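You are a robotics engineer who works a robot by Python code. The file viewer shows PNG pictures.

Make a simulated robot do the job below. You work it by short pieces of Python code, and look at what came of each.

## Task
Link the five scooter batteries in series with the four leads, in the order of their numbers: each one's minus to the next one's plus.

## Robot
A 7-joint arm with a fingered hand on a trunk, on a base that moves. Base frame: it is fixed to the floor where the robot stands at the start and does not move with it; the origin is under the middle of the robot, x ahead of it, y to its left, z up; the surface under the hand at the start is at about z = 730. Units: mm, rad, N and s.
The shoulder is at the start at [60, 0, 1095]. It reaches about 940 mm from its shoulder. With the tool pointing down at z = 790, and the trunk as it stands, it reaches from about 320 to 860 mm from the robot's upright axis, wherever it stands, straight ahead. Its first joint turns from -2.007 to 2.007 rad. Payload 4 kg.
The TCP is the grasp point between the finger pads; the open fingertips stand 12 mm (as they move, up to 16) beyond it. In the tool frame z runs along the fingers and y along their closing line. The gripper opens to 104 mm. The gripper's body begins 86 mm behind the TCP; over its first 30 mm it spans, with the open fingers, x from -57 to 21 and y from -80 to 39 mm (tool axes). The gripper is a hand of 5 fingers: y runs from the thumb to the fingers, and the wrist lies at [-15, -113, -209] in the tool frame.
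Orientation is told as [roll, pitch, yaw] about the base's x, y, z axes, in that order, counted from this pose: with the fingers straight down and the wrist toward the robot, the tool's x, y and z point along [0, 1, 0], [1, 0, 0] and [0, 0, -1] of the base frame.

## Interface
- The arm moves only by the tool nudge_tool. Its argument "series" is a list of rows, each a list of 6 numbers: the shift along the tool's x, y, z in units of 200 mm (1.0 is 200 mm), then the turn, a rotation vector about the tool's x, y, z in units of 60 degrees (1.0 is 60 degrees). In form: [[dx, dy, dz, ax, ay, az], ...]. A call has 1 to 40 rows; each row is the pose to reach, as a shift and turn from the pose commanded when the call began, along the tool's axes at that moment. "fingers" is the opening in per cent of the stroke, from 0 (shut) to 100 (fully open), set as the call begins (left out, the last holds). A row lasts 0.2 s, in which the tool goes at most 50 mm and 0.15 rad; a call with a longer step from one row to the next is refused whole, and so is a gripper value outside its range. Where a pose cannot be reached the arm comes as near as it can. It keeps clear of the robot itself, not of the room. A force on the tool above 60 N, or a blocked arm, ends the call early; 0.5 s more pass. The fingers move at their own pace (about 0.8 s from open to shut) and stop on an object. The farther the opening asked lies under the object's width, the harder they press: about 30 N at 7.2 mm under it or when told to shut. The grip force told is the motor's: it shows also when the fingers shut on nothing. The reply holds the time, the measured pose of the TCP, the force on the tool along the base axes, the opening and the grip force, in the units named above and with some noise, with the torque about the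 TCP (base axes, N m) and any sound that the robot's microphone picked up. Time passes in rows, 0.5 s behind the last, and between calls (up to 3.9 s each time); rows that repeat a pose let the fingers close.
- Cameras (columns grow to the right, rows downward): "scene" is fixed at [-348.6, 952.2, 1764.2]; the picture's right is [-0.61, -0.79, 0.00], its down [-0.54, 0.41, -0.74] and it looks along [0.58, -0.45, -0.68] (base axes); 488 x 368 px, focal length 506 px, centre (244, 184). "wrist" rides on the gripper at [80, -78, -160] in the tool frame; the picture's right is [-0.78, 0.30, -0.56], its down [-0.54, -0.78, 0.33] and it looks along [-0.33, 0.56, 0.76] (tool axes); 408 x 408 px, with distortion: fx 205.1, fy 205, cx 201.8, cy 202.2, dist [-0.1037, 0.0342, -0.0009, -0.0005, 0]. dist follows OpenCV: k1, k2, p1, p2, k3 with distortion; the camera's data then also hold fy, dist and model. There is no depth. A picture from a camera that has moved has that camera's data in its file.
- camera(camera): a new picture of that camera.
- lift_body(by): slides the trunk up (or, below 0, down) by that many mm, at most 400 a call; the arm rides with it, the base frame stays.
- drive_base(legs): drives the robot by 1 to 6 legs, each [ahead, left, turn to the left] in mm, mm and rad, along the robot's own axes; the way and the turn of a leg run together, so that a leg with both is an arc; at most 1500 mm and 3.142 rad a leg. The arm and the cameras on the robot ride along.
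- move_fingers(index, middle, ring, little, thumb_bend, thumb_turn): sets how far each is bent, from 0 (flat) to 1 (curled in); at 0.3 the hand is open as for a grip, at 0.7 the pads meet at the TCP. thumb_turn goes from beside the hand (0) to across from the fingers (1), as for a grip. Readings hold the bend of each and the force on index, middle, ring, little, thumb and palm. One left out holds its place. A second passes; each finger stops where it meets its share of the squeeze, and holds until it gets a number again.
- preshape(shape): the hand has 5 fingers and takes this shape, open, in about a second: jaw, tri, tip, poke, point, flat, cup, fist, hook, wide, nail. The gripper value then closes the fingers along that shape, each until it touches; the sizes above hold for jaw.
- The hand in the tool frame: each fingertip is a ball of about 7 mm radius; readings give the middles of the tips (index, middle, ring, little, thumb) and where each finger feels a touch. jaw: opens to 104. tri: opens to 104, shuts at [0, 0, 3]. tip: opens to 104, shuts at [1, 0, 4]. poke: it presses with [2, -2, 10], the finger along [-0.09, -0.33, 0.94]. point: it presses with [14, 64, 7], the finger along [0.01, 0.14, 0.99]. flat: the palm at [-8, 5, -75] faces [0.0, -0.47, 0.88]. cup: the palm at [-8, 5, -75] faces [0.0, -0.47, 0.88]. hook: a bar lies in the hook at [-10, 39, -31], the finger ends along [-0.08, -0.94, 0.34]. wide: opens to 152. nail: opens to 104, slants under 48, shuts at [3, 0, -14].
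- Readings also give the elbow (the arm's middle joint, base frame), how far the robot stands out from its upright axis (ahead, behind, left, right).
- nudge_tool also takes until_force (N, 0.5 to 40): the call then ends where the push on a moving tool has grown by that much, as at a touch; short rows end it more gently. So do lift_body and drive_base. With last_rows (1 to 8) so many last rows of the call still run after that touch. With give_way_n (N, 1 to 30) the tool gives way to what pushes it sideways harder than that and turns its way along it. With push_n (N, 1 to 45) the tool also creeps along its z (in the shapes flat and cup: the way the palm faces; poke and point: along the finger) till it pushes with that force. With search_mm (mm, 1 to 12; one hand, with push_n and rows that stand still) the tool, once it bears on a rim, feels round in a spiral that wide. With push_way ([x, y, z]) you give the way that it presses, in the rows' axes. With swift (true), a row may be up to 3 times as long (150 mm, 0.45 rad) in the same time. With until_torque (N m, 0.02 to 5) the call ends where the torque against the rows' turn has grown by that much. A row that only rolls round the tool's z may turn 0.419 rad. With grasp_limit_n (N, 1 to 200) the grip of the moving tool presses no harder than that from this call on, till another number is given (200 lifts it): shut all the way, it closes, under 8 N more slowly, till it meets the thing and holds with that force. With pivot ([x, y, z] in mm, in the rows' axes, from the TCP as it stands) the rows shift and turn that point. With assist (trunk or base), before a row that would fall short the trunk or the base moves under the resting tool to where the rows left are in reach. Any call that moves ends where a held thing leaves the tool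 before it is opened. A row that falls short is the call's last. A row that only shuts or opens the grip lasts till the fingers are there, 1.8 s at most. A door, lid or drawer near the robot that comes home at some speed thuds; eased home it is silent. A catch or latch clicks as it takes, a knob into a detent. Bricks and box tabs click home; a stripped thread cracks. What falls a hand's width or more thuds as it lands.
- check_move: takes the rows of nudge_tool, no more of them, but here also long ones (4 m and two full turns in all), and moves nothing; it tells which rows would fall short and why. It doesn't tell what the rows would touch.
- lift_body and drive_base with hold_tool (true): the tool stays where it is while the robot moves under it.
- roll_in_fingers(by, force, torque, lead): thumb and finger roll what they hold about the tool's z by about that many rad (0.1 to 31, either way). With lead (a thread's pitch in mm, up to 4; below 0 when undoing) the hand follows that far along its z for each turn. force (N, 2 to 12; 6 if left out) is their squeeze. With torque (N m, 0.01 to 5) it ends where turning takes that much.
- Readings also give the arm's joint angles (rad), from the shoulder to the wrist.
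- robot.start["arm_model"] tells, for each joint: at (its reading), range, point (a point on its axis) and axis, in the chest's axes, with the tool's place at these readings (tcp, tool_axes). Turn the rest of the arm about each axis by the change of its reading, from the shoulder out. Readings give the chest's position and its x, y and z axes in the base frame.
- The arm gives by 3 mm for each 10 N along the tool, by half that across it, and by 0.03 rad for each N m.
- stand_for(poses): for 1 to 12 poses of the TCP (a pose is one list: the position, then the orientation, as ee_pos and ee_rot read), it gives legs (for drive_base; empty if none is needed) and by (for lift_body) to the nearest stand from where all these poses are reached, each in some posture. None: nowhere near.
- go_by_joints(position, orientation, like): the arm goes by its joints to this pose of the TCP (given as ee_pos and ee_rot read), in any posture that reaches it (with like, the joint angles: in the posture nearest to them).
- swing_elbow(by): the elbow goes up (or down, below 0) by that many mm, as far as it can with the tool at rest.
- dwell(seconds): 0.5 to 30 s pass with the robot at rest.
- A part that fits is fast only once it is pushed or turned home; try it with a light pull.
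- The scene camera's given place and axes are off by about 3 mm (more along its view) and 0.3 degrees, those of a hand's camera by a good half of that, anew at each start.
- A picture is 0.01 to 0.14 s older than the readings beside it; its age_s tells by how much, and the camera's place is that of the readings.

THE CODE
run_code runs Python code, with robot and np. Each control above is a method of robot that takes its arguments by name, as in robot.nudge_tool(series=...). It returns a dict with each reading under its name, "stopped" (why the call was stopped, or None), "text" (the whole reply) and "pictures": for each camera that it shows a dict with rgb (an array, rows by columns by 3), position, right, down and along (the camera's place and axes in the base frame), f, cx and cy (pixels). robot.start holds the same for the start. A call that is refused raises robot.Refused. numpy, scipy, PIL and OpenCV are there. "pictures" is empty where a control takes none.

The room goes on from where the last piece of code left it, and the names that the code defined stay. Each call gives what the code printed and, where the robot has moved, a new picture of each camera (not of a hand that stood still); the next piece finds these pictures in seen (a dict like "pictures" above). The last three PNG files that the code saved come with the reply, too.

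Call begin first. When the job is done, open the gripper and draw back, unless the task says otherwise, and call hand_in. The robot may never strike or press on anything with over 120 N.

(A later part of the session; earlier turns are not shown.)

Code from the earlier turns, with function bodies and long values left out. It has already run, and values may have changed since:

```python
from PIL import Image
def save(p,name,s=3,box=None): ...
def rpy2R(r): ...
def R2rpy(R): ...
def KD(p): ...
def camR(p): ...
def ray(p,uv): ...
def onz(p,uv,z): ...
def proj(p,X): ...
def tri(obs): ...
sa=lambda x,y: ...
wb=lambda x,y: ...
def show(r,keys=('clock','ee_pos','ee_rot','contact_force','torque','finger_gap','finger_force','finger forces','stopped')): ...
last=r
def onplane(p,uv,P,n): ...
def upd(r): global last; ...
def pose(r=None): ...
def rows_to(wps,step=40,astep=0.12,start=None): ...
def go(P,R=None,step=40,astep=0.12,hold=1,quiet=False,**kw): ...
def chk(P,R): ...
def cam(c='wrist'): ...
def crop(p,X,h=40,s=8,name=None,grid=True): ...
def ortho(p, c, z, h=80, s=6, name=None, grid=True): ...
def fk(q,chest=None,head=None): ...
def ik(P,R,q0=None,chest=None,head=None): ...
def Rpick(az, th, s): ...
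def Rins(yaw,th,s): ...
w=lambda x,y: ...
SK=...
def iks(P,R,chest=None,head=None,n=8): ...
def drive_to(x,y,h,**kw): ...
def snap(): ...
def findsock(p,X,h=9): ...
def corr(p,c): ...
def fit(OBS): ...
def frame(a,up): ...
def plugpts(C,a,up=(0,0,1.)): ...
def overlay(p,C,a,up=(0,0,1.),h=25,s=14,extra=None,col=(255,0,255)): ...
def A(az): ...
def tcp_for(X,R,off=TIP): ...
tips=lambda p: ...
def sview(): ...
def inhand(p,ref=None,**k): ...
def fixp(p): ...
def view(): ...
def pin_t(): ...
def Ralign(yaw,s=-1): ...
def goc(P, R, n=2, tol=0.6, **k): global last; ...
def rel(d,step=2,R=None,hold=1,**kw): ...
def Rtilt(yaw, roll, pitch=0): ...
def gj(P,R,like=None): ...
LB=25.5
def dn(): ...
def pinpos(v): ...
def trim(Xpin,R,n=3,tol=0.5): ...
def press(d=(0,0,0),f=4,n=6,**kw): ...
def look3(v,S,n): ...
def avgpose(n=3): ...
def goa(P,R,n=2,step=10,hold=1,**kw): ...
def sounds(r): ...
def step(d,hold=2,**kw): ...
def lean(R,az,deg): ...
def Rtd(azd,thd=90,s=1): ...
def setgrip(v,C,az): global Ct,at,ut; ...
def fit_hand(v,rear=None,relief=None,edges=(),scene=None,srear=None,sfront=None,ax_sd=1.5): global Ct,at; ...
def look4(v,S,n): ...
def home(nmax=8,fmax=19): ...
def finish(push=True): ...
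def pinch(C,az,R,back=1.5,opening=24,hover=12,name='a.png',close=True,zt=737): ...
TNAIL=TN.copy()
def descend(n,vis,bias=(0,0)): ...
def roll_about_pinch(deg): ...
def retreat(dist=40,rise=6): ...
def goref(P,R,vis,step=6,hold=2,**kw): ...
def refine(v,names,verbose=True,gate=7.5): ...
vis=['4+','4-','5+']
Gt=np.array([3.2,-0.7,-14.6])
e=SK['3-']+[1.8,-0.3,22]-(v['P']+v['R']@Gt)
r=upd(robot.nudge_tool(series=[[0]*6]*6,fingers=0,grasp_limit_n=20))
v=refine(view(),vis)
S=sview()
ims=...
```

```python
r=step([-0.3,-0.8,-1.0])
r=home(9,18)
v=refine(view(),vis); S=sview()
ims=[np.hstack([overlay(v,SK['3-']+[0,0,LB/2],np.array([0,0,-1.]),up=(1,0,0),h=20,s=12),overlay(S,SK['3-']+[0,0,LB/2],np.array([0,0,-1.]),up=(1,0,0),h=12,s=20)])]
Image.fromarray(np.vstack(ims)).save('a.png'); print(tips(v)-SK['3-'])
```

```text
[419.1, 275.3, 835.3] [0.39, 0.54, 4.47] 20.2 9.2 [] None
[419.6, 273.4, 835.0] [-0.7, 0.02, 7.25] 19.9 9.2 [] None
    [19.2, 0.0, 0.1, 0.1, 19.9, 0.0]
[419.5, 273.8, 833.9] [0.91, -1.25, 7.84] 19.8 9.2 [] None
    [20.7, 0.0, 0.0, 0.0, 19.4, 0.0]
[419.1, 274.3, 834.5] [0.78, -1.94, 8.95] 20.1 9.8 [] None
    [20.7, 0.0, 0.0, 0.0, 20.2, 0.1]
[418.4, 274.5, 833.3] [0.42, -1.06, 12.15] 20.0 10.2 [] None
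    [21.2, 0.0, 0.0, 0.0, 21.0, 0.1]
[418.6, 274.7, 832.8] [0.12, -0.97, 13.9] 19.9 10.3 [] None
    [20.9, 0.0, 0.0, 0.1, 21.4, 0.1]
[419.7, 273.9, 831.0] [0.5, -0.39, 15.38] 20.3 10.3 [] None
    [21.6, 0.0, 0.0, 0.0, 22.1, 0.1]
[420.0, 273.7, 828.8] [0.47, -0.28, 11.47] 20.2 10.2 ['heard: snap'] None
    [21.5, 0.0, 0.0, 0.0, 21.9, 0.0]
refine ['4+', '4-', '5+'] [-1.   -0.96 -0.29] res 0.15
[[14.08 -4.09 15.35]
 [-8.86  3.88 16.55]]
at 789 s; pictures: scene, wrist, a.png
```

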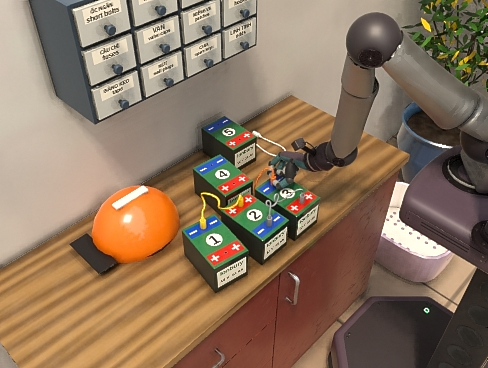

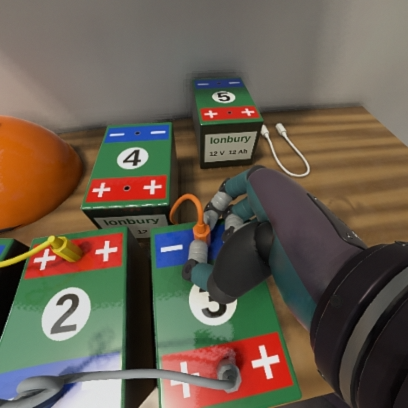

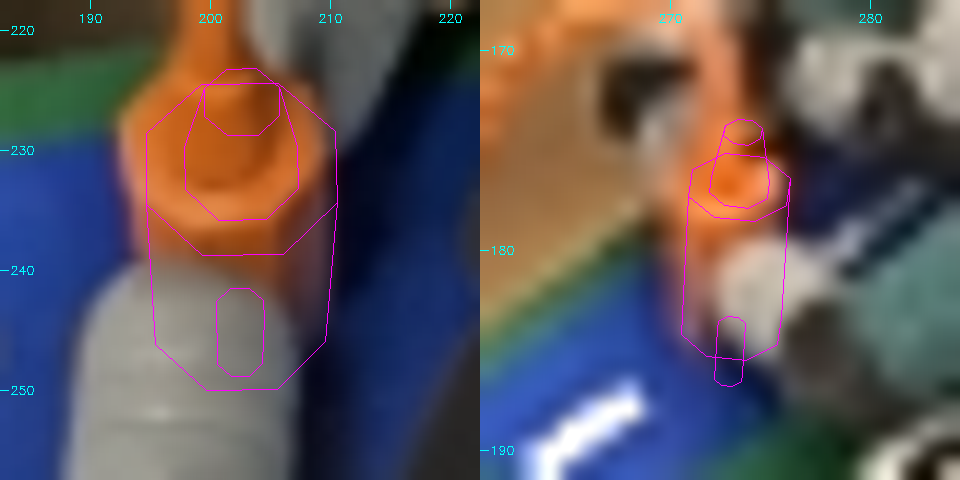

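```python
finish(); retreat()
v=refine(view(),vis); S=sview()
ims=[np.hstack([overlay(v,SK['3-']+[0,0,LB/2],np.array([0,0,-1.]),up=(1,0,0),h=20,s=12),overlay(S,SK['3-']+[0,0,LB/2],np.array([0,0,-1.]),up=(1,0,0),h=12,s=20)])]
Image.fromarray(np.vstack(ims)).save('a.png')
```

```text
[419.9, 273.7, 828.8] [0.0, -0.16, 10.57] 19.7 10.2 [] None
[419.9, 273.7, 829.0] [-0.28, -0.75, 7.71] 19.7 10.1 [] None
[419.9, 273.7, 829.3] [-0.31, -0.87, 3.86] 19.7 9.9 [] None
[419.2, 274.0, 830.5] [0.64, -0.29, 1.38] 19.8 9.0 [] None
[419.2, 274.2, 830.7] [0.22, -0.48, 0.2] 19.7 8.7 [] None
[418.7, 275.2, 830.8] [0.64, 0.95, 0.08] 19.7 8.4 [] None
[418.7, 274.8, 831.3] [0.0, 2.08, -0.14] 20.0 7.9 [] None
[418.3, 274.2, 831.1] [-0.42, 2.64, -0.24] 20.3 7.9 [] None
[419.4, 273.6, 832.2] [-0.28, 2.48, -1.54] 19.9 7.8 [] None
[419.4, 275.0, 832.5] [0.0, 1.54, -2.07] 20.0 7.6 [] None
[419.3, 275.1, 832.3] [1.08, 1.23, 0.1] 20.6 8.0 [] None
clock:800.5 | ee_pos:[418.0, 271.9, 832.4] | ee_rot:[0.614, 0.025, -0.317] | contact_force:[-0.5, -0.8, -0.1] | torque:[0.0, 0.0, 0.03] | finger_gap:33.7 | finger_force:0.2 | finger forces:[0.0, 0.0, 0.0, 0.0, 0.0, 0.0] | stopped:None
[]
clock:801.0 | ee_pos:[419.0, 272.7, 836.6] | ee_rot:[0.614, 0.025, -0.317] | contact_force:[-0.6, 0.6, 0.1] | torque:[-0.01, -0.01, 0.0] | finger_gap:33.7 | finger_force:0.1 | finger forces:[0.0, 0.0, 0.0, 0.1, 0.1, 0.0] | stopped:None
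clock:802.8 | ee_pos:[408.7, 235.4, 841.4] | ee_rot:[0.614, 0.025, -0.315] | contact_force:[-0.4, 0.5, -0.9] | torque:[0.02, -0.02, 0.0] | finger_gap:33.7 | finger_force:0.0 | finger forces:[0.0, 0.0, 0.0, 0.0, 0.0, 0.0] | stopped:None
clock:804.6 | ee_pos:[402.7, 216.5, 911.8] | ee_rot:[0.612, 0.026, -0.319] | contact_force:[0.3, 0.4, -0.2] | torque:[0.01, -0.03, 0.01] | finger_gap:33.7 | finger_force:0.1 | finger forces:[0.0, 0.0, 0.1, 0.0, 0.1, 0.0] | stopped:None
refine ['4+', '4-', '5+'] [-0.01 -0.64 -0.83] res 0.14
at 805 s; pictures: scene, wrist, a.png
```

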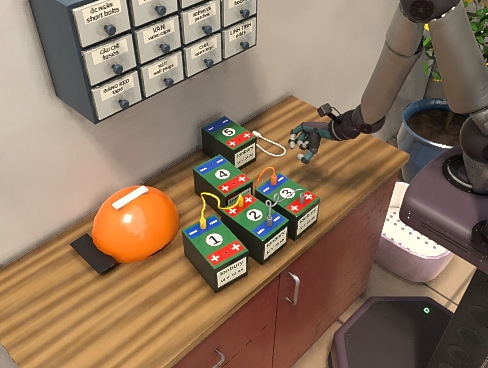

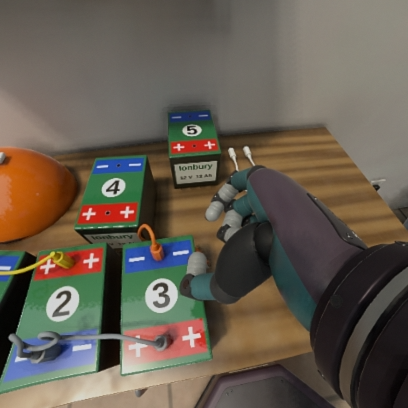

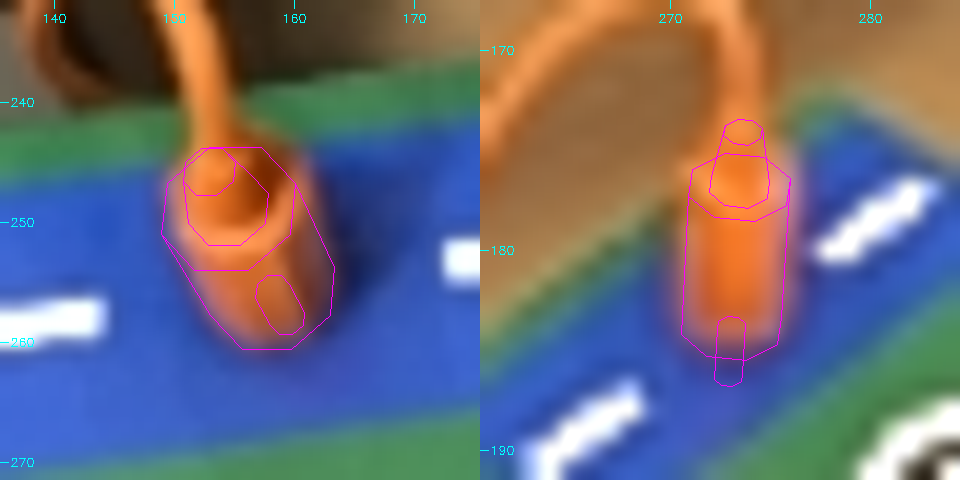

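```python
R=rpy2R([0.15,0,np.radians(50)]); P=np.array([575,190,900.])
chk(P,R)
```

```text
every row is in reach
fingertips at the last pose, as now bent (base frame): [[590.0, 207.0, 914.0], [584.0, 176.0, 946.0], [596.0, 163.0, 952.0], [604.0, 154.0, 956.0], [559.0, 170.0, 915.0]]
at 805 s; pictures: scene, wrist
```

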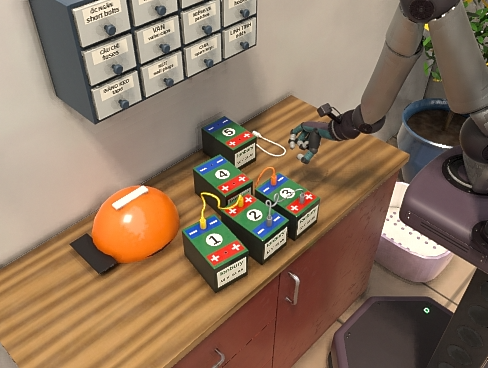

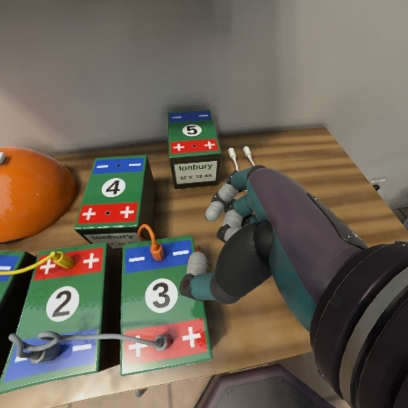

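```python
go(P,R,step=20); print(last['joint angles'],last['elbow'])
v=refine(view(),vis); crop(v,[460,260,760],80,6,'a.png');
```

```text
clock:807.5 | ee_pos:[573.5, 187.6, 900.4] | ee_rot:[0.146, 0.005, 0.876] | contact_force:[0.9, 0.0, -0.4] | torque:[-0.02, 0.0, -0.02] | finger_gap:33.7 | finger_force:0.1 | finger forces:[0.1, 0.1, 0.1, 0.0, 0.1, 0.0] | stopped:None
[-0.22, 0.904, -0.4, 1.47, -1.834, -0.843, 1.52] [278.4, 121.2, 1340.0]
refine ['4+', '4-', '5+'] [-0.41  0.63 -0.54] res 0.59
at 807 s; pictures: scene, wrist, a.png
```

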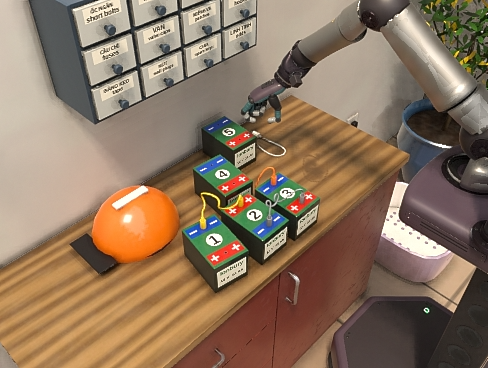

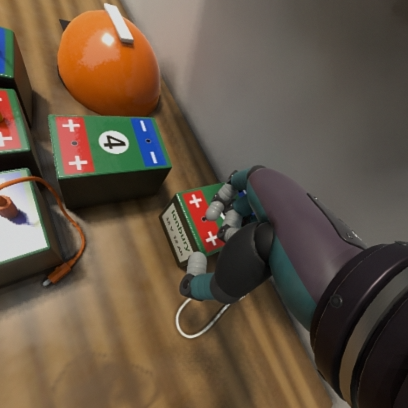

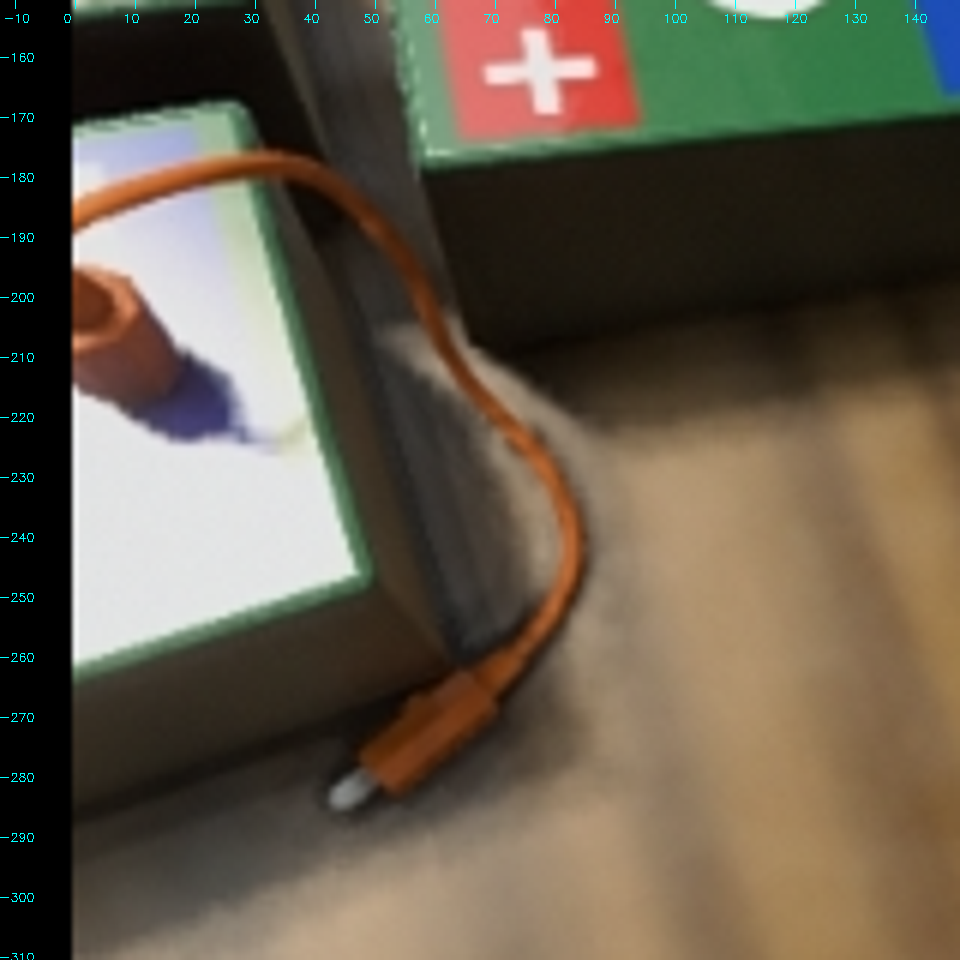

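```python
a=ortho(v,(450,220),737,h=80,s=6,name='a.png')
for uv in [(68.3,265.3),(50.5,279),(44,284),(73,261.5)]: print(onz(v,uv,737))
print('corner top',onz(v,(48.7,246.5),827.3),'foot',onz(v,(64.5,261),730), 'b3 far left',onz(v,(28.5,167.5),827.3),'b4',onz(v,(58,178),827.3), onz(v,(0,262),827.3))
```

```text
[452.85 217.78 737.  ]
[430.1  205.23 737.  ]
[422.35 200.95 737.  ]
[459.27 221.54 737.  ]
corner top [445.27 226.07 827.3 ] foot [448.35 226.14 730.  ] b3 far left [432.67 320.74 827.3 ] b4 [460.65 304.56 827.3 ] [406.45 220.18 827.3 ]
at 807 s; pictures: a.png
```

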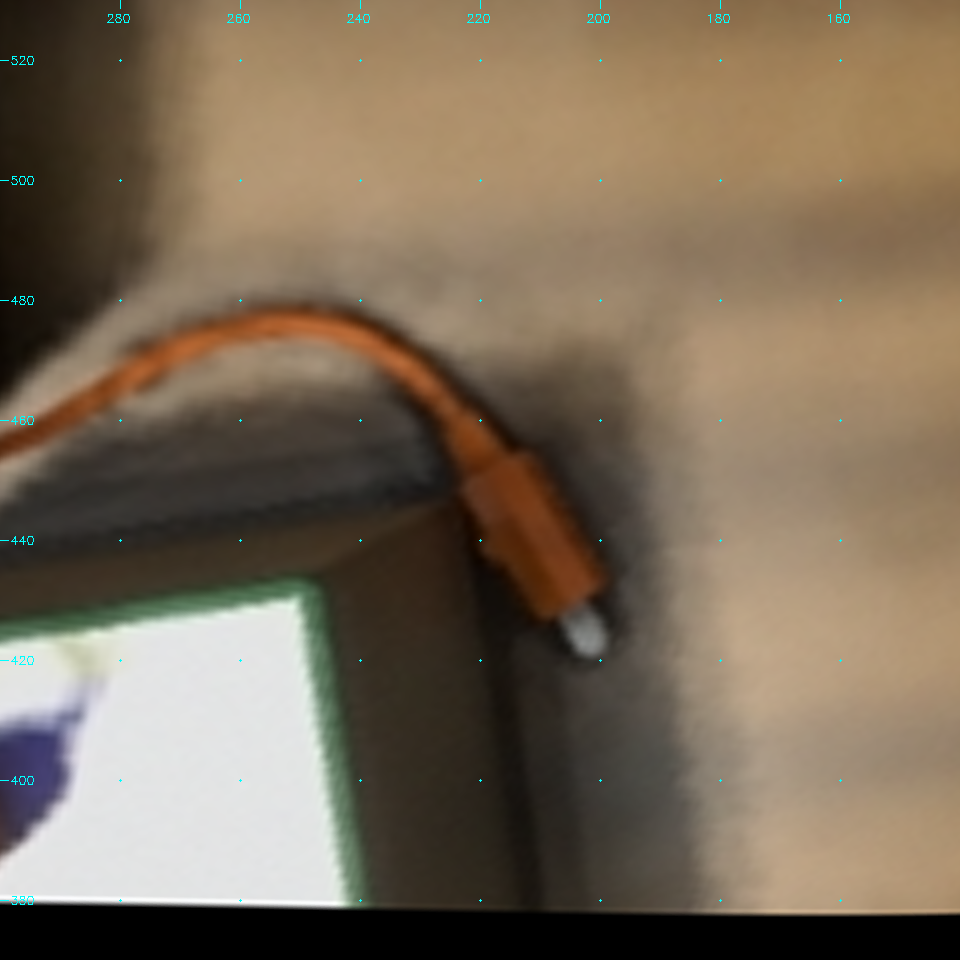

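```python
r=upd(robot.preshape(shape='poke')); print(r['fingertips'])
PK=np.array(r['fingertips'][0])
Rs=rpy2R([0.55,-0.1,0.15])
go(np.array([470,140,890.]),Rs,step=20)
go(tcp_for([412,185,790],Rs,PK),Rs,step=15)
print(last['joint angles'],last['elbow'])
v=refine(view(),vis); a=ortho(v,(440,210),737,h=50,s=8); b=crop(v,[435,210,740],50,8); Image.fromarray(np.hstack([a,b])).save('a.png'); print(v['P']+v['R']@PK, v['position'])
```

```text
[[2.2, 6.6, 5.7], [-9.1, -3.3, -41.3], [-25.3, -7.4, -52.6], [-38.9, -8.7, -55.2], [10.2, 0.3, -37.5]]
clock:811.1 | ee_pos:[470.6, 140.7, 889.3] | ee_rot:[0.552, -0.096, 0.144] | contact_force:[-0.1, 0.3, -0.4] | torque:[0.0, 0.0, 0.01] | finger_gap:0.0 | finger_force:0.2 | finger forces:[0.1, 0.0, 0.0, 0.0, 0.0, 0.1] | stopped:None
clock:813.4 | ee_pos:[406.6, 181.1, 793.9] | ee_rot:[0.557, -0.104, 0.154] | contact_force:[0.0, -0.8, -0.4] | torque:[0.0, 0.0, 0.01] | finger_gap:0.0 | finger_force:0.2 | finger forces:[0.1, 0.0, 0.0, 0.0, 0.0, 0.0] | stopped:None
[-0.129, 1.042, -0.201, 2.18, -0.628, -1.068, 0.85] [308.2, 103.1, 1294.9]
refine ['4+', '4-', '5+'] [ 0.27 -0.55  0.99] res 0.11
[412.66 186.12 791.53] [312.07 148.82 965.1 ]
at 813 s; pictures: scene, wrist, a.png
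```

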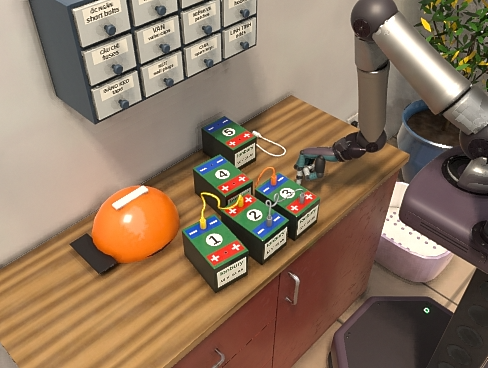

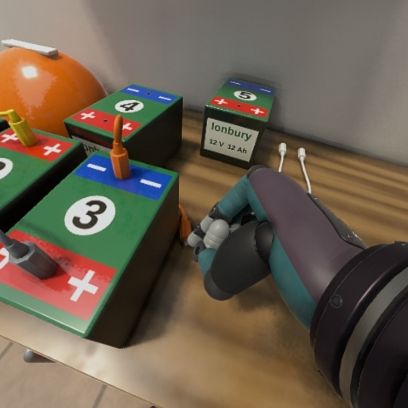

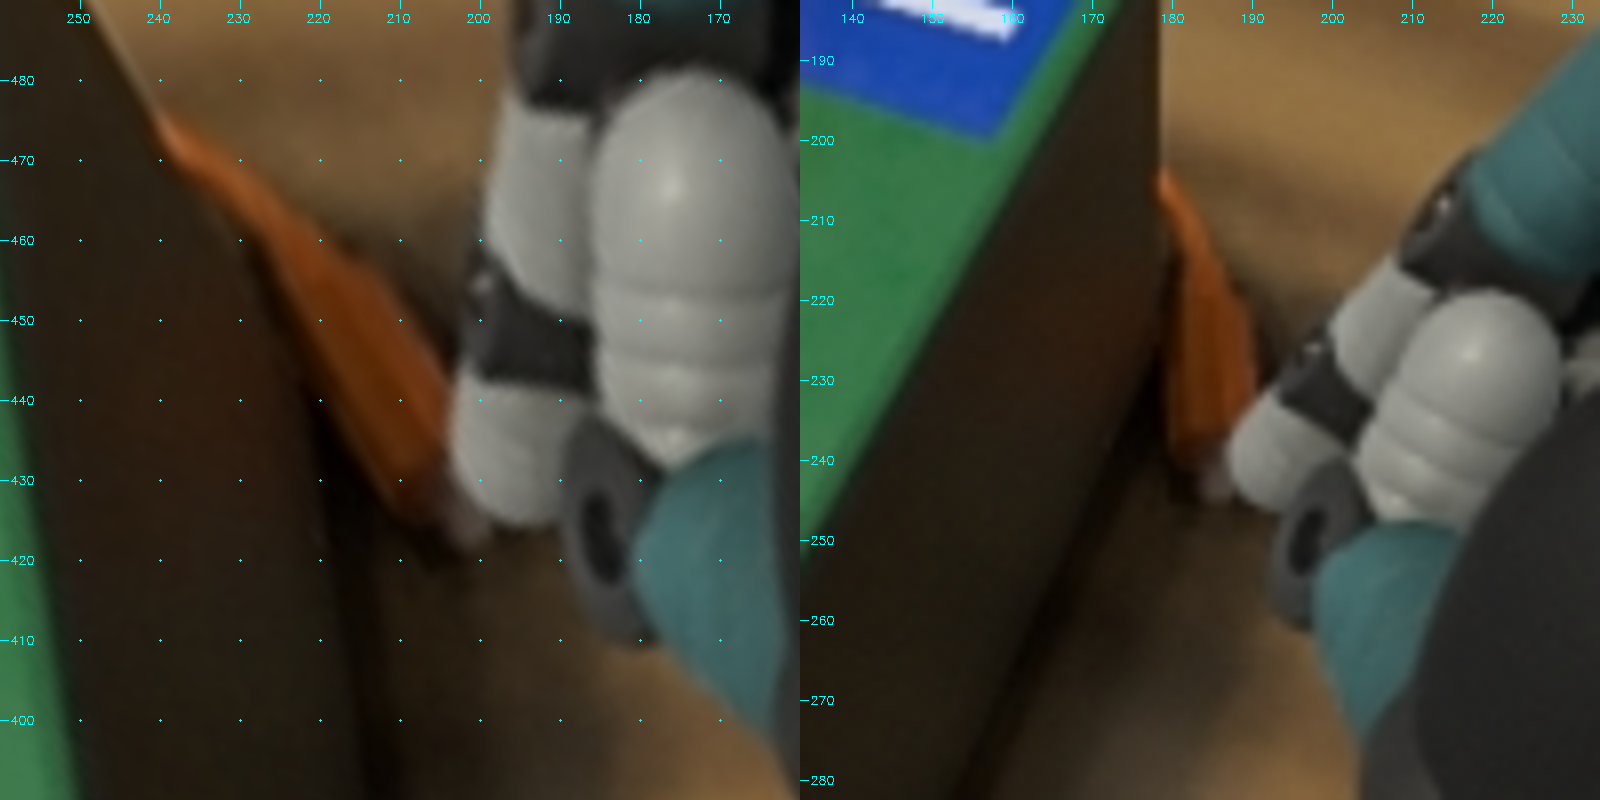

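```python
goref(tcp_for([406,200,752],Rs,PK),Rs,vis,step=6,until_force=3)
goref(tcp_for([407,206,734],Rs,PK),Rs,vis,step=2,until_force=2)
print(last['touch'])
v=refine(view(),vis); print(v['P']+v['R']@PK)
a=ortho(v,(430,210),737,h=50,s=8); b=crop(v,[425,210,740],50,8); Image.fromarray(np.hstack([a,b])).save('a.png')
```

```text
refine ['4+', '4-', '5+'] [ 0.29 -0.55  0.98] res 0.12
clock:815.6 | ee_pos:[400.1, 193.7, 754.4] | ee_rot:[0.55, -0.096, 0.145] | contact_force:[-0.6, -0.8, -0.8] | torque:[-0.05, 0.03, 0.0] | finger_gap:0.0 | finger_force:0.1 | finger forces:[0.0, 0.0, 0.1, 0.0, 0.1, 0.0] | stopped:None
refine ['4+', '4-', '5+'] [ 0.46 -0.71  0.17] res 0.11
clock:818.3 | ee_pos:[402.1, 201.1, 739.1] | ee_rot:[0.55, -0.106, 0.157] | contact_force:[0.2, -0.4, 0.0] | torque:[-0.03, -0.01, -0.03] | finger_gap:0.0 | finger_force:0.0 | finger forces:[0.2, 0.0, 0.0, 0.0, 0.1, 0.1] | stopped:stopped in row 11: the force on the tool changed by as much as was asked; the commanded pose now lies on the row's line, as far along as the tool got
Traceback (most recent call last):
  File "code133", line 3, in <module>
    print(last['touch'])
          ~~~~^^^^^^^^^
KeyError: 'touch'
at 818 s; pictures: scene, wrist
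```

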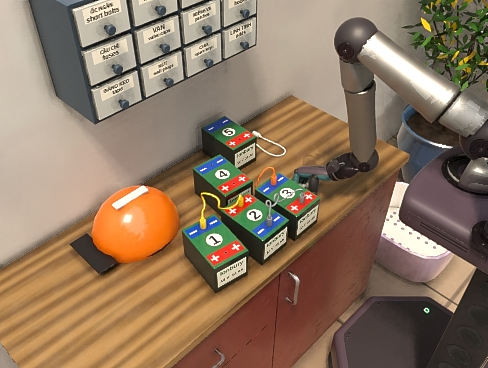

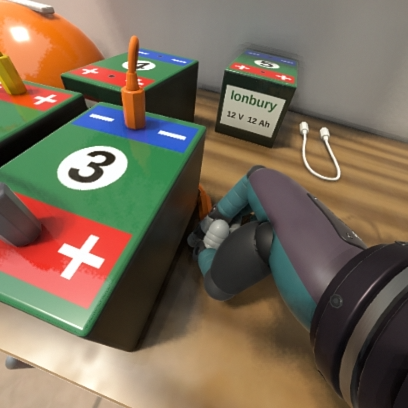

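```python
v=refine(view(),vis); print(v['P']+v['R']@PK)
a=ortho(v,(430,210),737,h=50,s=8); b=crop(v,[425,210,740],50,8); Image.fromarray(np.hstack([a,b])).save('a.png')
```

```text
refine ['4+', '4-', '5+'] [-0.07 -0.86  0.13] res 0.13
[407.88 206.29 736.32]
at 818 s; pictures: a.png
```

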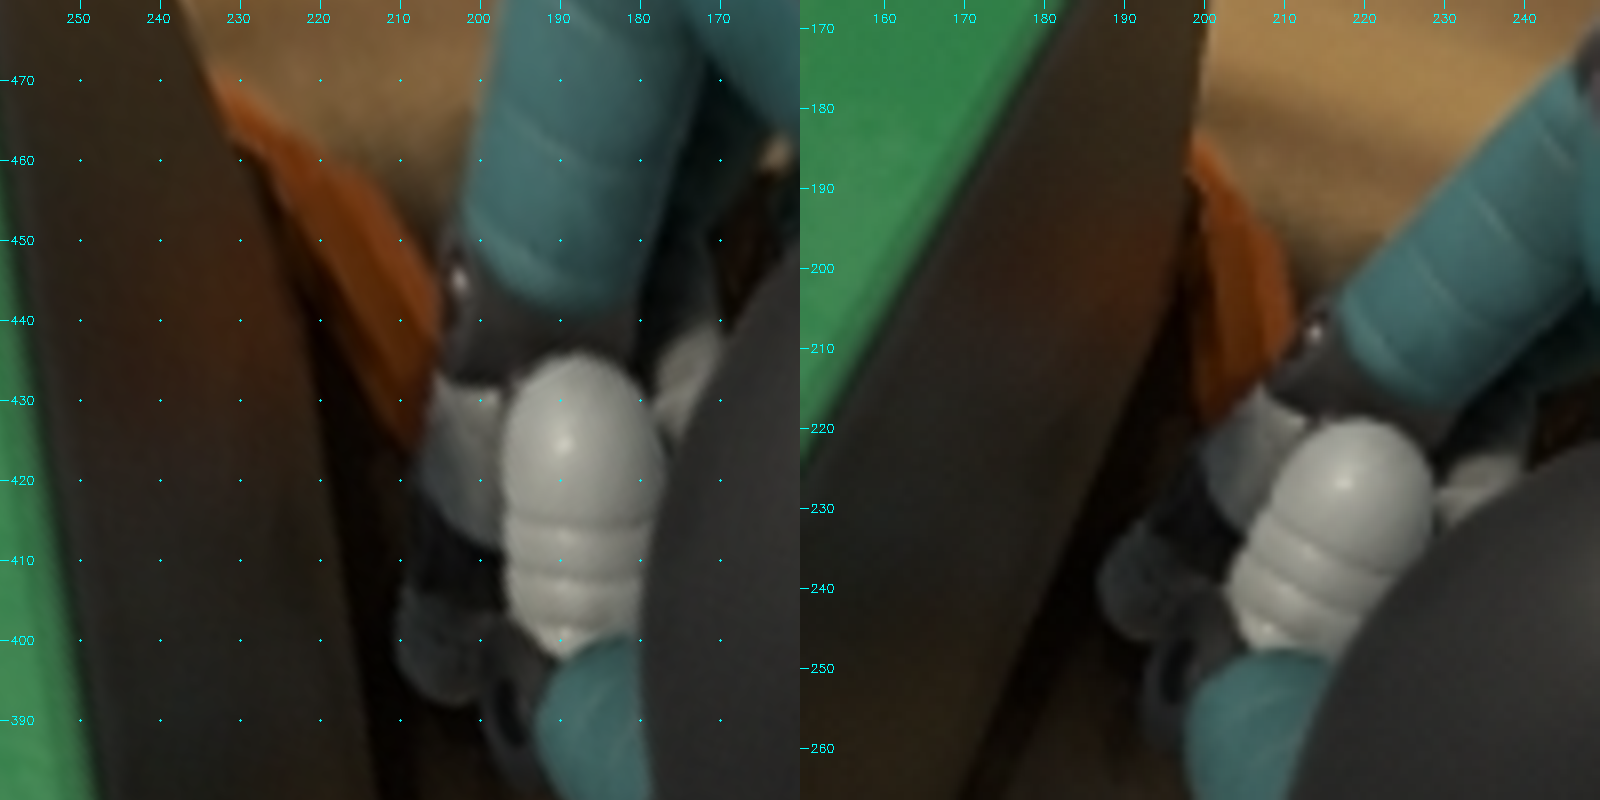

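```python
print(last['fingertips']); PK=np.array(last['fingertips'][0]); print(v['P']+v['R']@PK)
rel([6,3,1.5],3,until_force=3)
v=refine(view(),vis); print(v['P']+v['R']@PK)
rel([25,-4,0],3,until_force=3)
v=refine(view(),vis); print(v['P']+v['R']@PK)
a=ortho(v,(440,210),737,h=50,s=8); b=crop(v,[435,210,740],50,8); Image.fromarray(np.hstack([a,b])).save('a.png')
```

```text
[[2.9, -0.2, 2.6], [-8.5, -4.4, -46.8], [-24.3, -7.1, -55.3], [-37.2, -8.1, -61.9], [6.6, -2.6, -40.6]]
[401.04 204.19 738.59]
clock:819.4 | ee_pos:[407.8, 203.2, 740.6] | ee_rot:[0.55, -0.106, 0.157] | contact_force:[-1.6, 0.2, -0.6] | torque:[-0.02, 0.0, 0.02] | finger_gap:0.0 | finger_force:0.0 | finger forces:[0.1, 0.0, 0.0, 0.0, 0.0, 0.0] | stopped:None
refine ['4+', '4-', '5+'] [-0.77 -0.47 -0.17] res 0.18
[406.6  206.72 739.48]
clock:821.6 | ee_pos:[432.0, 199.9, 740.1] | ee_rot:[0.55, -0.106, 0.157] | contact_force:[-0.5, 0.5, 1.0] | torque:[-0.01, 0.02, 0.0] | finger_gap:0.0 | finger_force:0.1 | finger forces:[0.0, 0.0, 0.0, 0.1, 0.0, 0.0] | stopped:None
refine ['4+', '4-', '5+'] [-5.75 -2.05  1.09] res 2.06
[425.06 201.29 740.97]
at 822 s; pictures: scene, wrist, a.png
```

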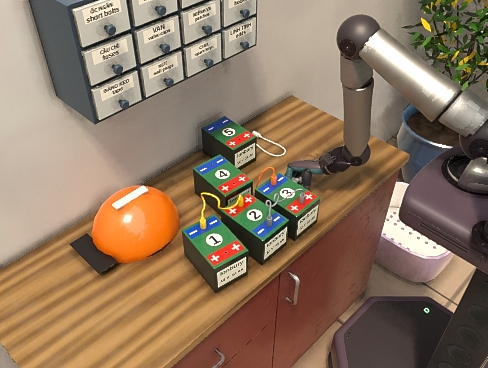

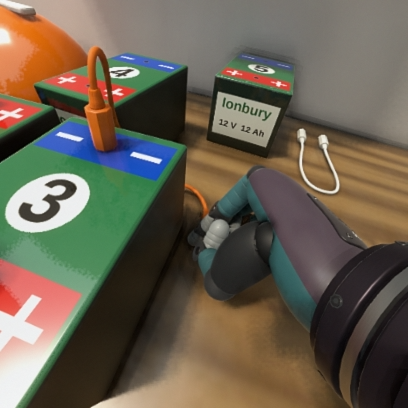

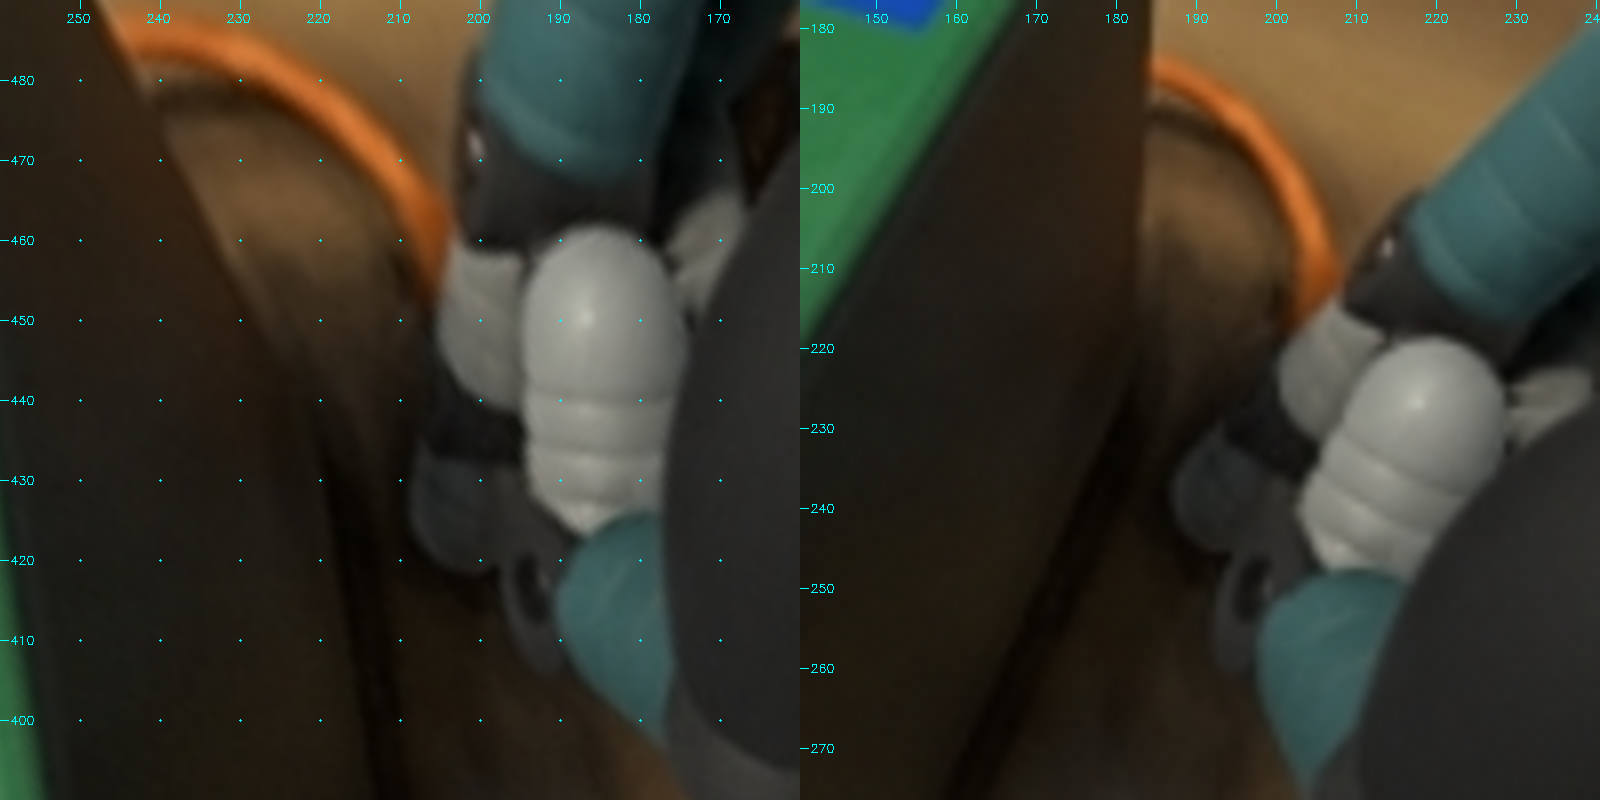

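```python
rel([22,-16,0],3,until_force=3)
v=view(); print(v['P']+v['R']@PK)
a=ortho(v,(465,190),737,h=50,s=8); b=crop(v,[460,190,740],50,8); Image.fromarray(np.hstack([a,b])).save('a.png')
```

```text
clock:824.2 | ee_pos:[456.0, 183.0, 741.6] | ee_rot:[0.55, -0.106, 0.157] | contact_force:[0.6, 0.7, -0.5] | torque:[-0.01, -0.01, 0.02] | finger_gap:0.0 | finger_force:0.0 | finger forces:[0.2, 0.1, 0.1, 0.0, 0.0, 0.0] | stopped:None
[454.32 188.1  740.74]
at 824 s; pictures: scene, wrist, a.png
```

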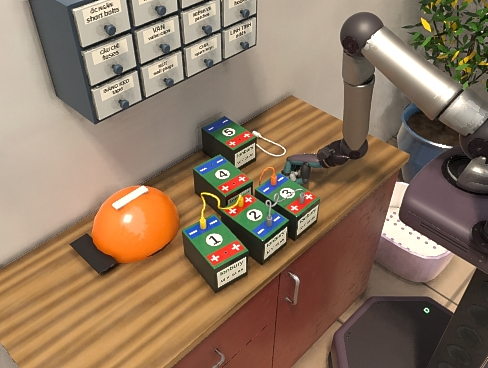

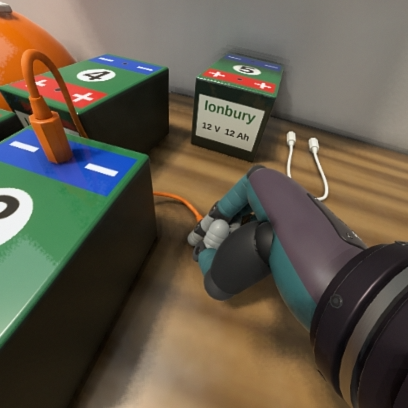

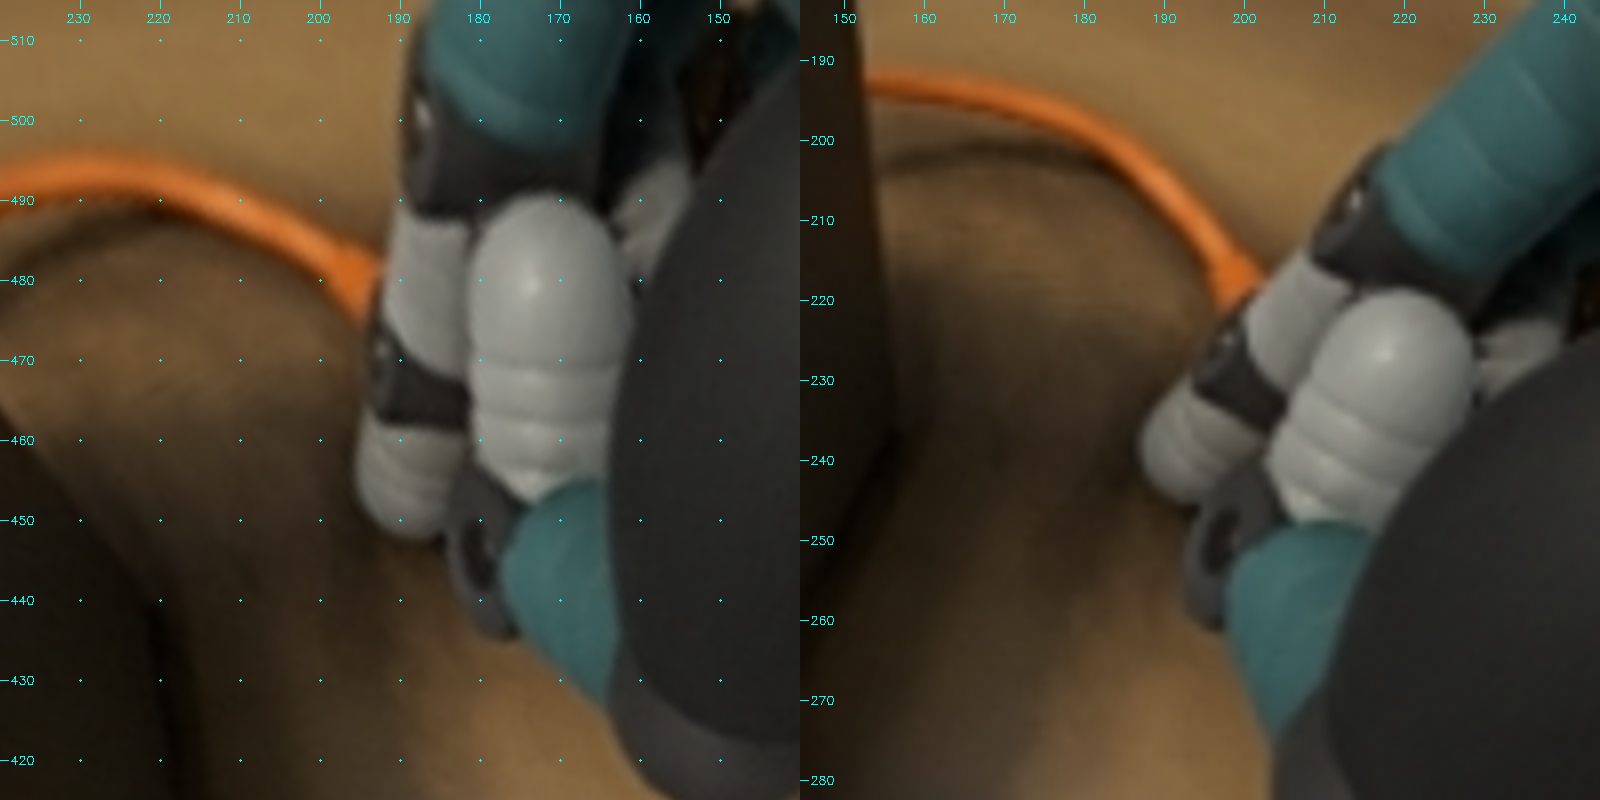

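```python
rel([24,-10,-1],3,until_force=3)
v=view(); print(v['P']+v['R']@PK); a=ortho(v,(490,180),737,h=50,s=8)
rel([26,-4,0],3,until_force=3)
v=view(); print(v['P']+v['R']@PK); b=ortho(v,(510,180),737,h=50,s=8); Image.fromarray(np.hstack([a,b])).save('a.png')
```

```text
clock:826.7 | ee_pos:[478.2, 173.5, 741.0] | ee_rot:[0.55, -0.106, 0.157] | contact_force:[-0.7, 0.3, -0.3] | torque:[0.01, 0.01, 0.02] | finger_gap:0.0 | finger_force:0.1 | finger forces:[0.1, 0.1, 0.0, 0.0, 0.1, 0.0] | stopped:None
[476.69 176.37 740.13]
clock:829.1 | ee_pos:[506.2, 170.8, 740.0] | ee_rot:[0.55, -0.106, 0.157] | contact_force:[0.2, -0.3, 0.1] | torque:[-0.02, -0.01, -0.03] | finger_gap:0.0 | finger_force:0.1 | finger forces:[0.0, 0.0, 0.0, 0.0, 0.0, 0.1] | stopped:None
[505.2  173.93 740.83]
at 829 s; pictures: scene, wrist, a.png
```

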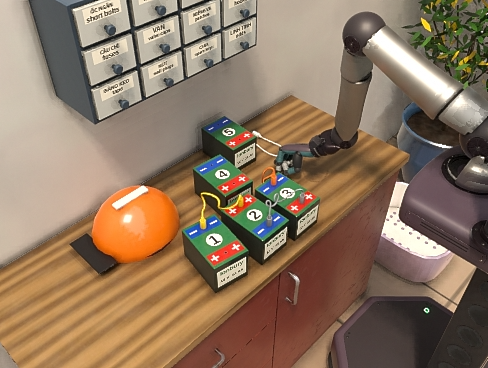

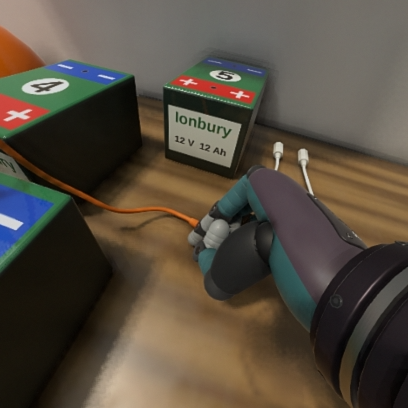

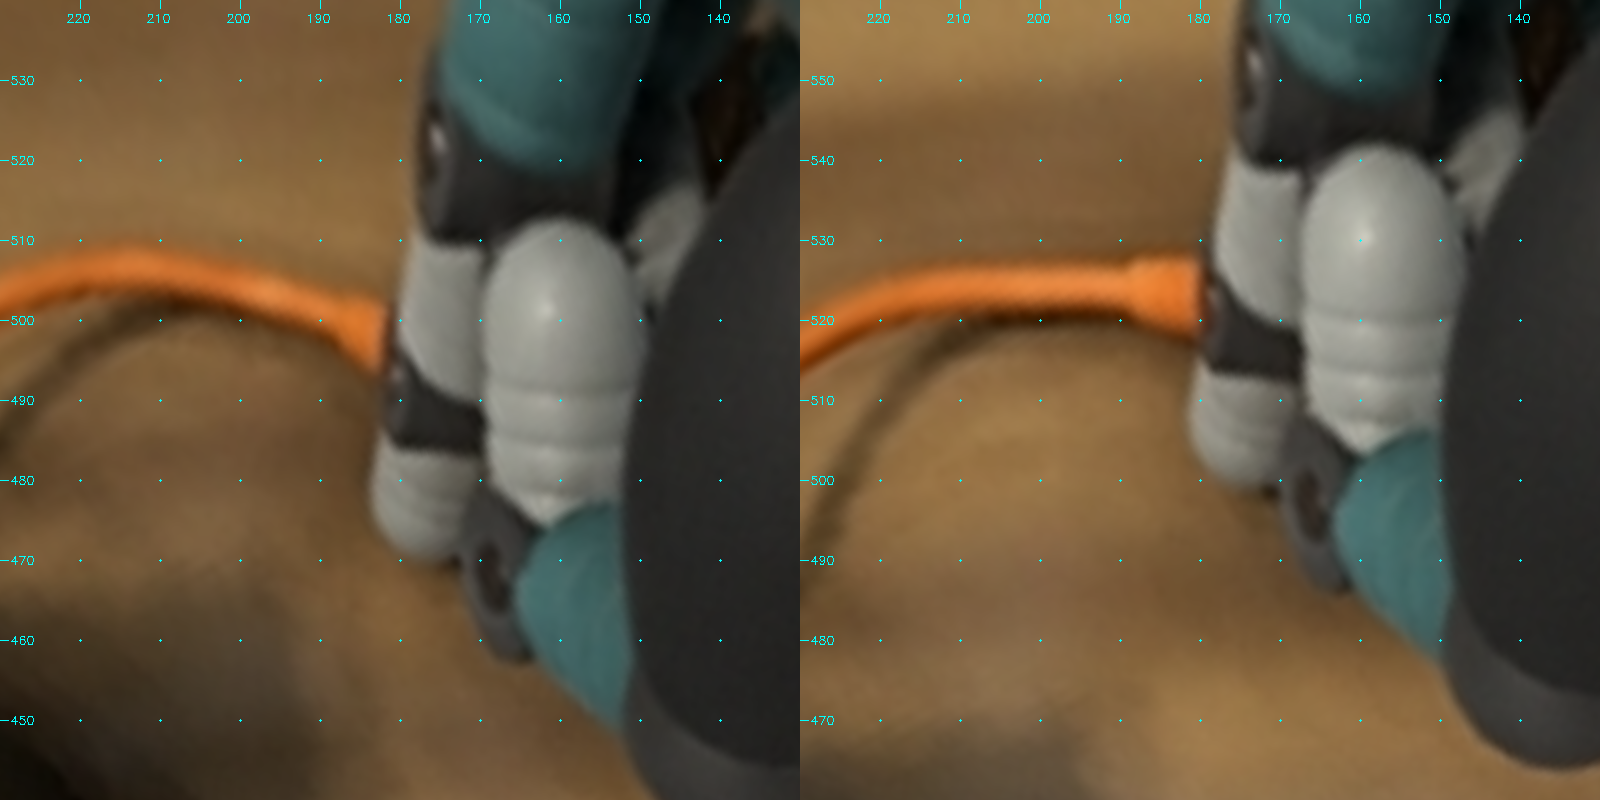

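```python
rel([-10,0,3],4); rel([-5,-15,60],10)
r=upd(robot.preshape(shape='nail')); r=upd(robot.nudge_tool(series=[[0]*6]*3,fingers=26))
Rv=rpy2R([0.1,0,0.0])
go(np.array([520,120,830.]),Rv,step=15); print(last['joint angles'],last['elbow'])
v=refine(view(),['4-','5+']); a=ortho(v,(510,190),737,h=70,s=6); b=crop(v,[520,170,737],42,10); Image.fromarray(np.hstack([a,b])).save('a.png')
```

```text
clock:830.1 | ee_pos:[495.0, 168.6, 743.6] | ee_rot:[0.55, -0.106, 0.157] | contact_force:[0.1, 0.2, -1.1] | torque:[0.02, 0.02, 0.01] | finger_gap:0.0 | finger_force:0.1 | finger forces:[0.0, 0.0, 0.1, 0.0, 0.0, 0.1] | stopped:None
clock:832.0 | ee_pos:[490.0, 155.3, 803.2] | ee_rot:[0.55, -0.106, 0.155] | contact_force:[-0.4, -0.1, 0.5] | torque:[0.01, -0.03, -0.03] | finger_gap:0.0 | finger_force:0.1 | finger forces:[0.0, 0.0, 0.0, 0.0, 0.0, 0.0] | stopped:None
clock:836.8 | ee_pos:[518.6, 120.7, 830.3] | ee_rot:[0.097, -0.004, -0.006] | contact_force:[0.7, -1.0, 0.0] | torque:[0.0, -0.02, -0.05] | finger_gap:26.6 | finger_force:0.0 | finger forces:[0.1, 0.0, 0.0, 0.0, 0.0, 0.0] | stopped:None
[-0.347, 0.857, -0.389, 1.93, -0.574, -0.321, 0.967] [256.1, 148.4, 1347.9]
refine ['5+'] [-0.44  0.3  -0.41] res 0.03
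at 837 s; pictures: scene, wrist, a.png
```

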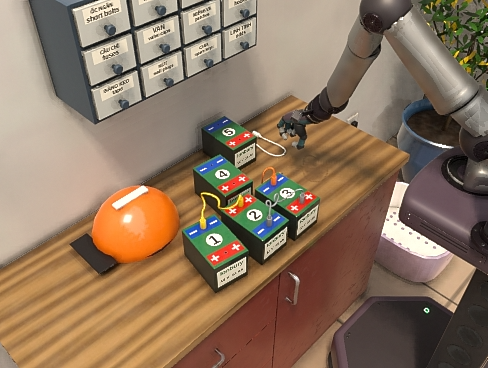

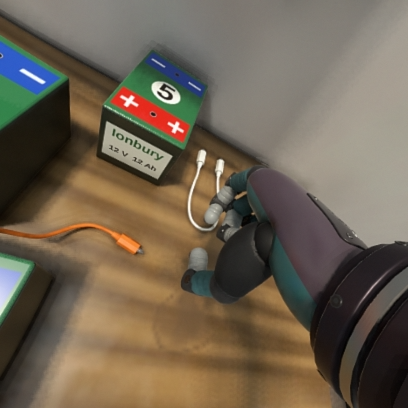

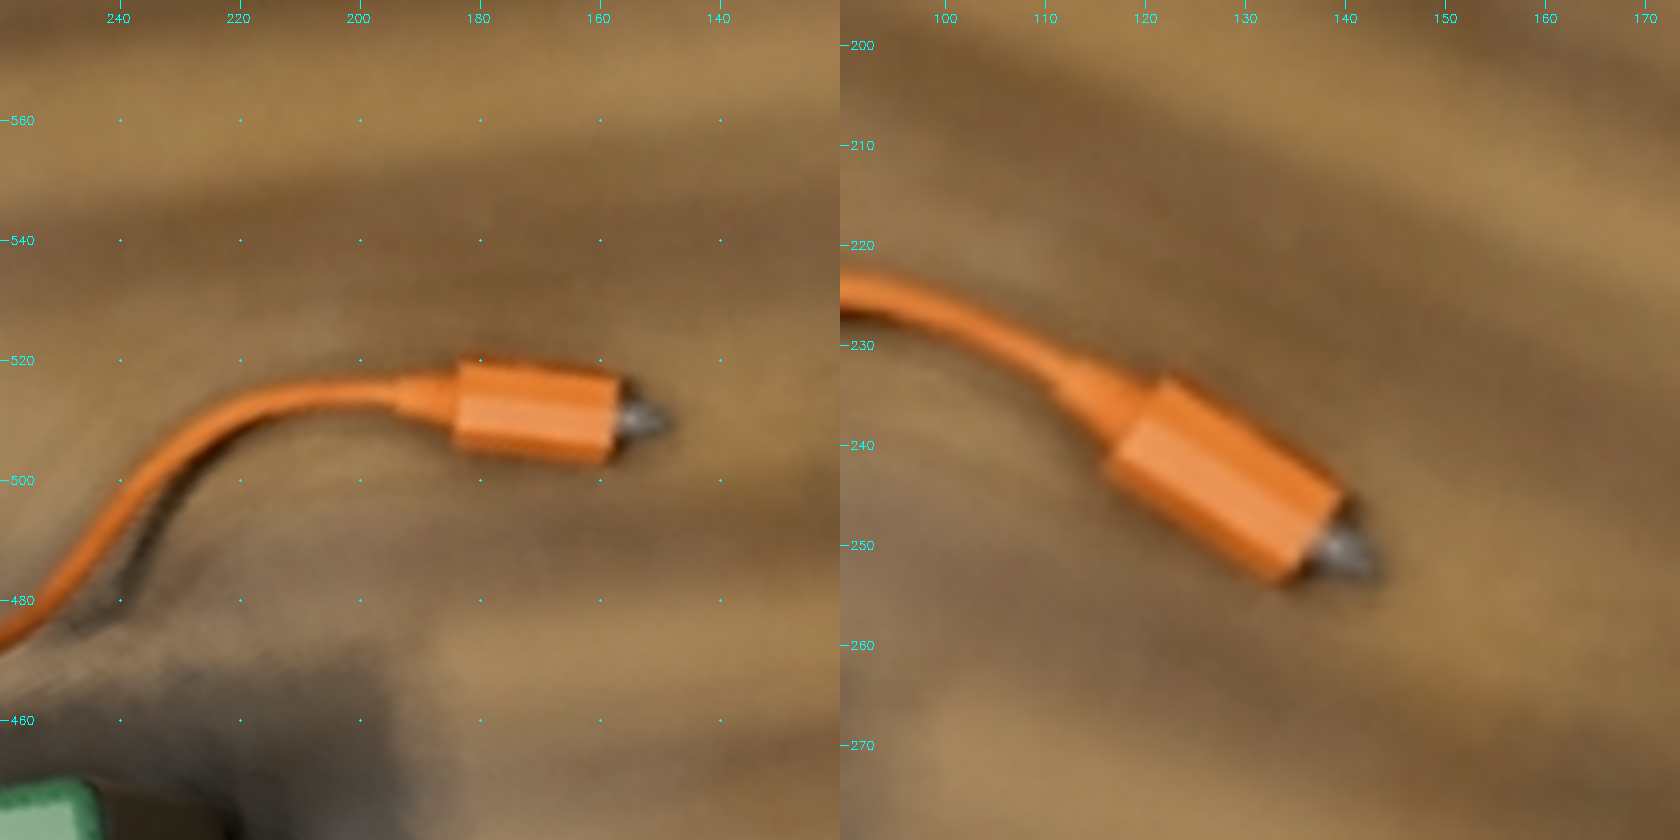

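```python
TN=TNAIL
C=np.array([511.3,170.7,737]); az=264
R=Rtd(az,88,-1); print(R2rpy(R))
goa(tcp_for(C+[0,0,30],R,TN),R,step=12,fingers=26)
v=refine(view(),['5+']); Image.fromarray(np.hstack([overlay(v,C,A(az),h=28,s=10,extra=tips(v)),ortho(v,C[:2],737,h=35,s=8)])).save('a.png'); print(tips(v))
```

```text
[-0.03  0.   -0.1 ]
clock:839.8 | ee_pos:[511.3, 166.1, 752.1] | ee_rot:[-0.032, -0.001, -0.102] | contact_force:[-0.1, -0.5, -0.2] | torque:[-0.01, -0.01, 0.05] | finger_gap:26.6 | finger_force:0.0 | finger forces:[0.1, 0.0, 0.0, 0.0, 0.1, 0.0] | stopped:None
refine ['5+'] [-0.11  0.85 -0.56] res 0.04
[[531.93 165.93 766.89]
 [489.54 170.2  768.21]]
at 840 s; pictures: scene, wrist, a.png
```

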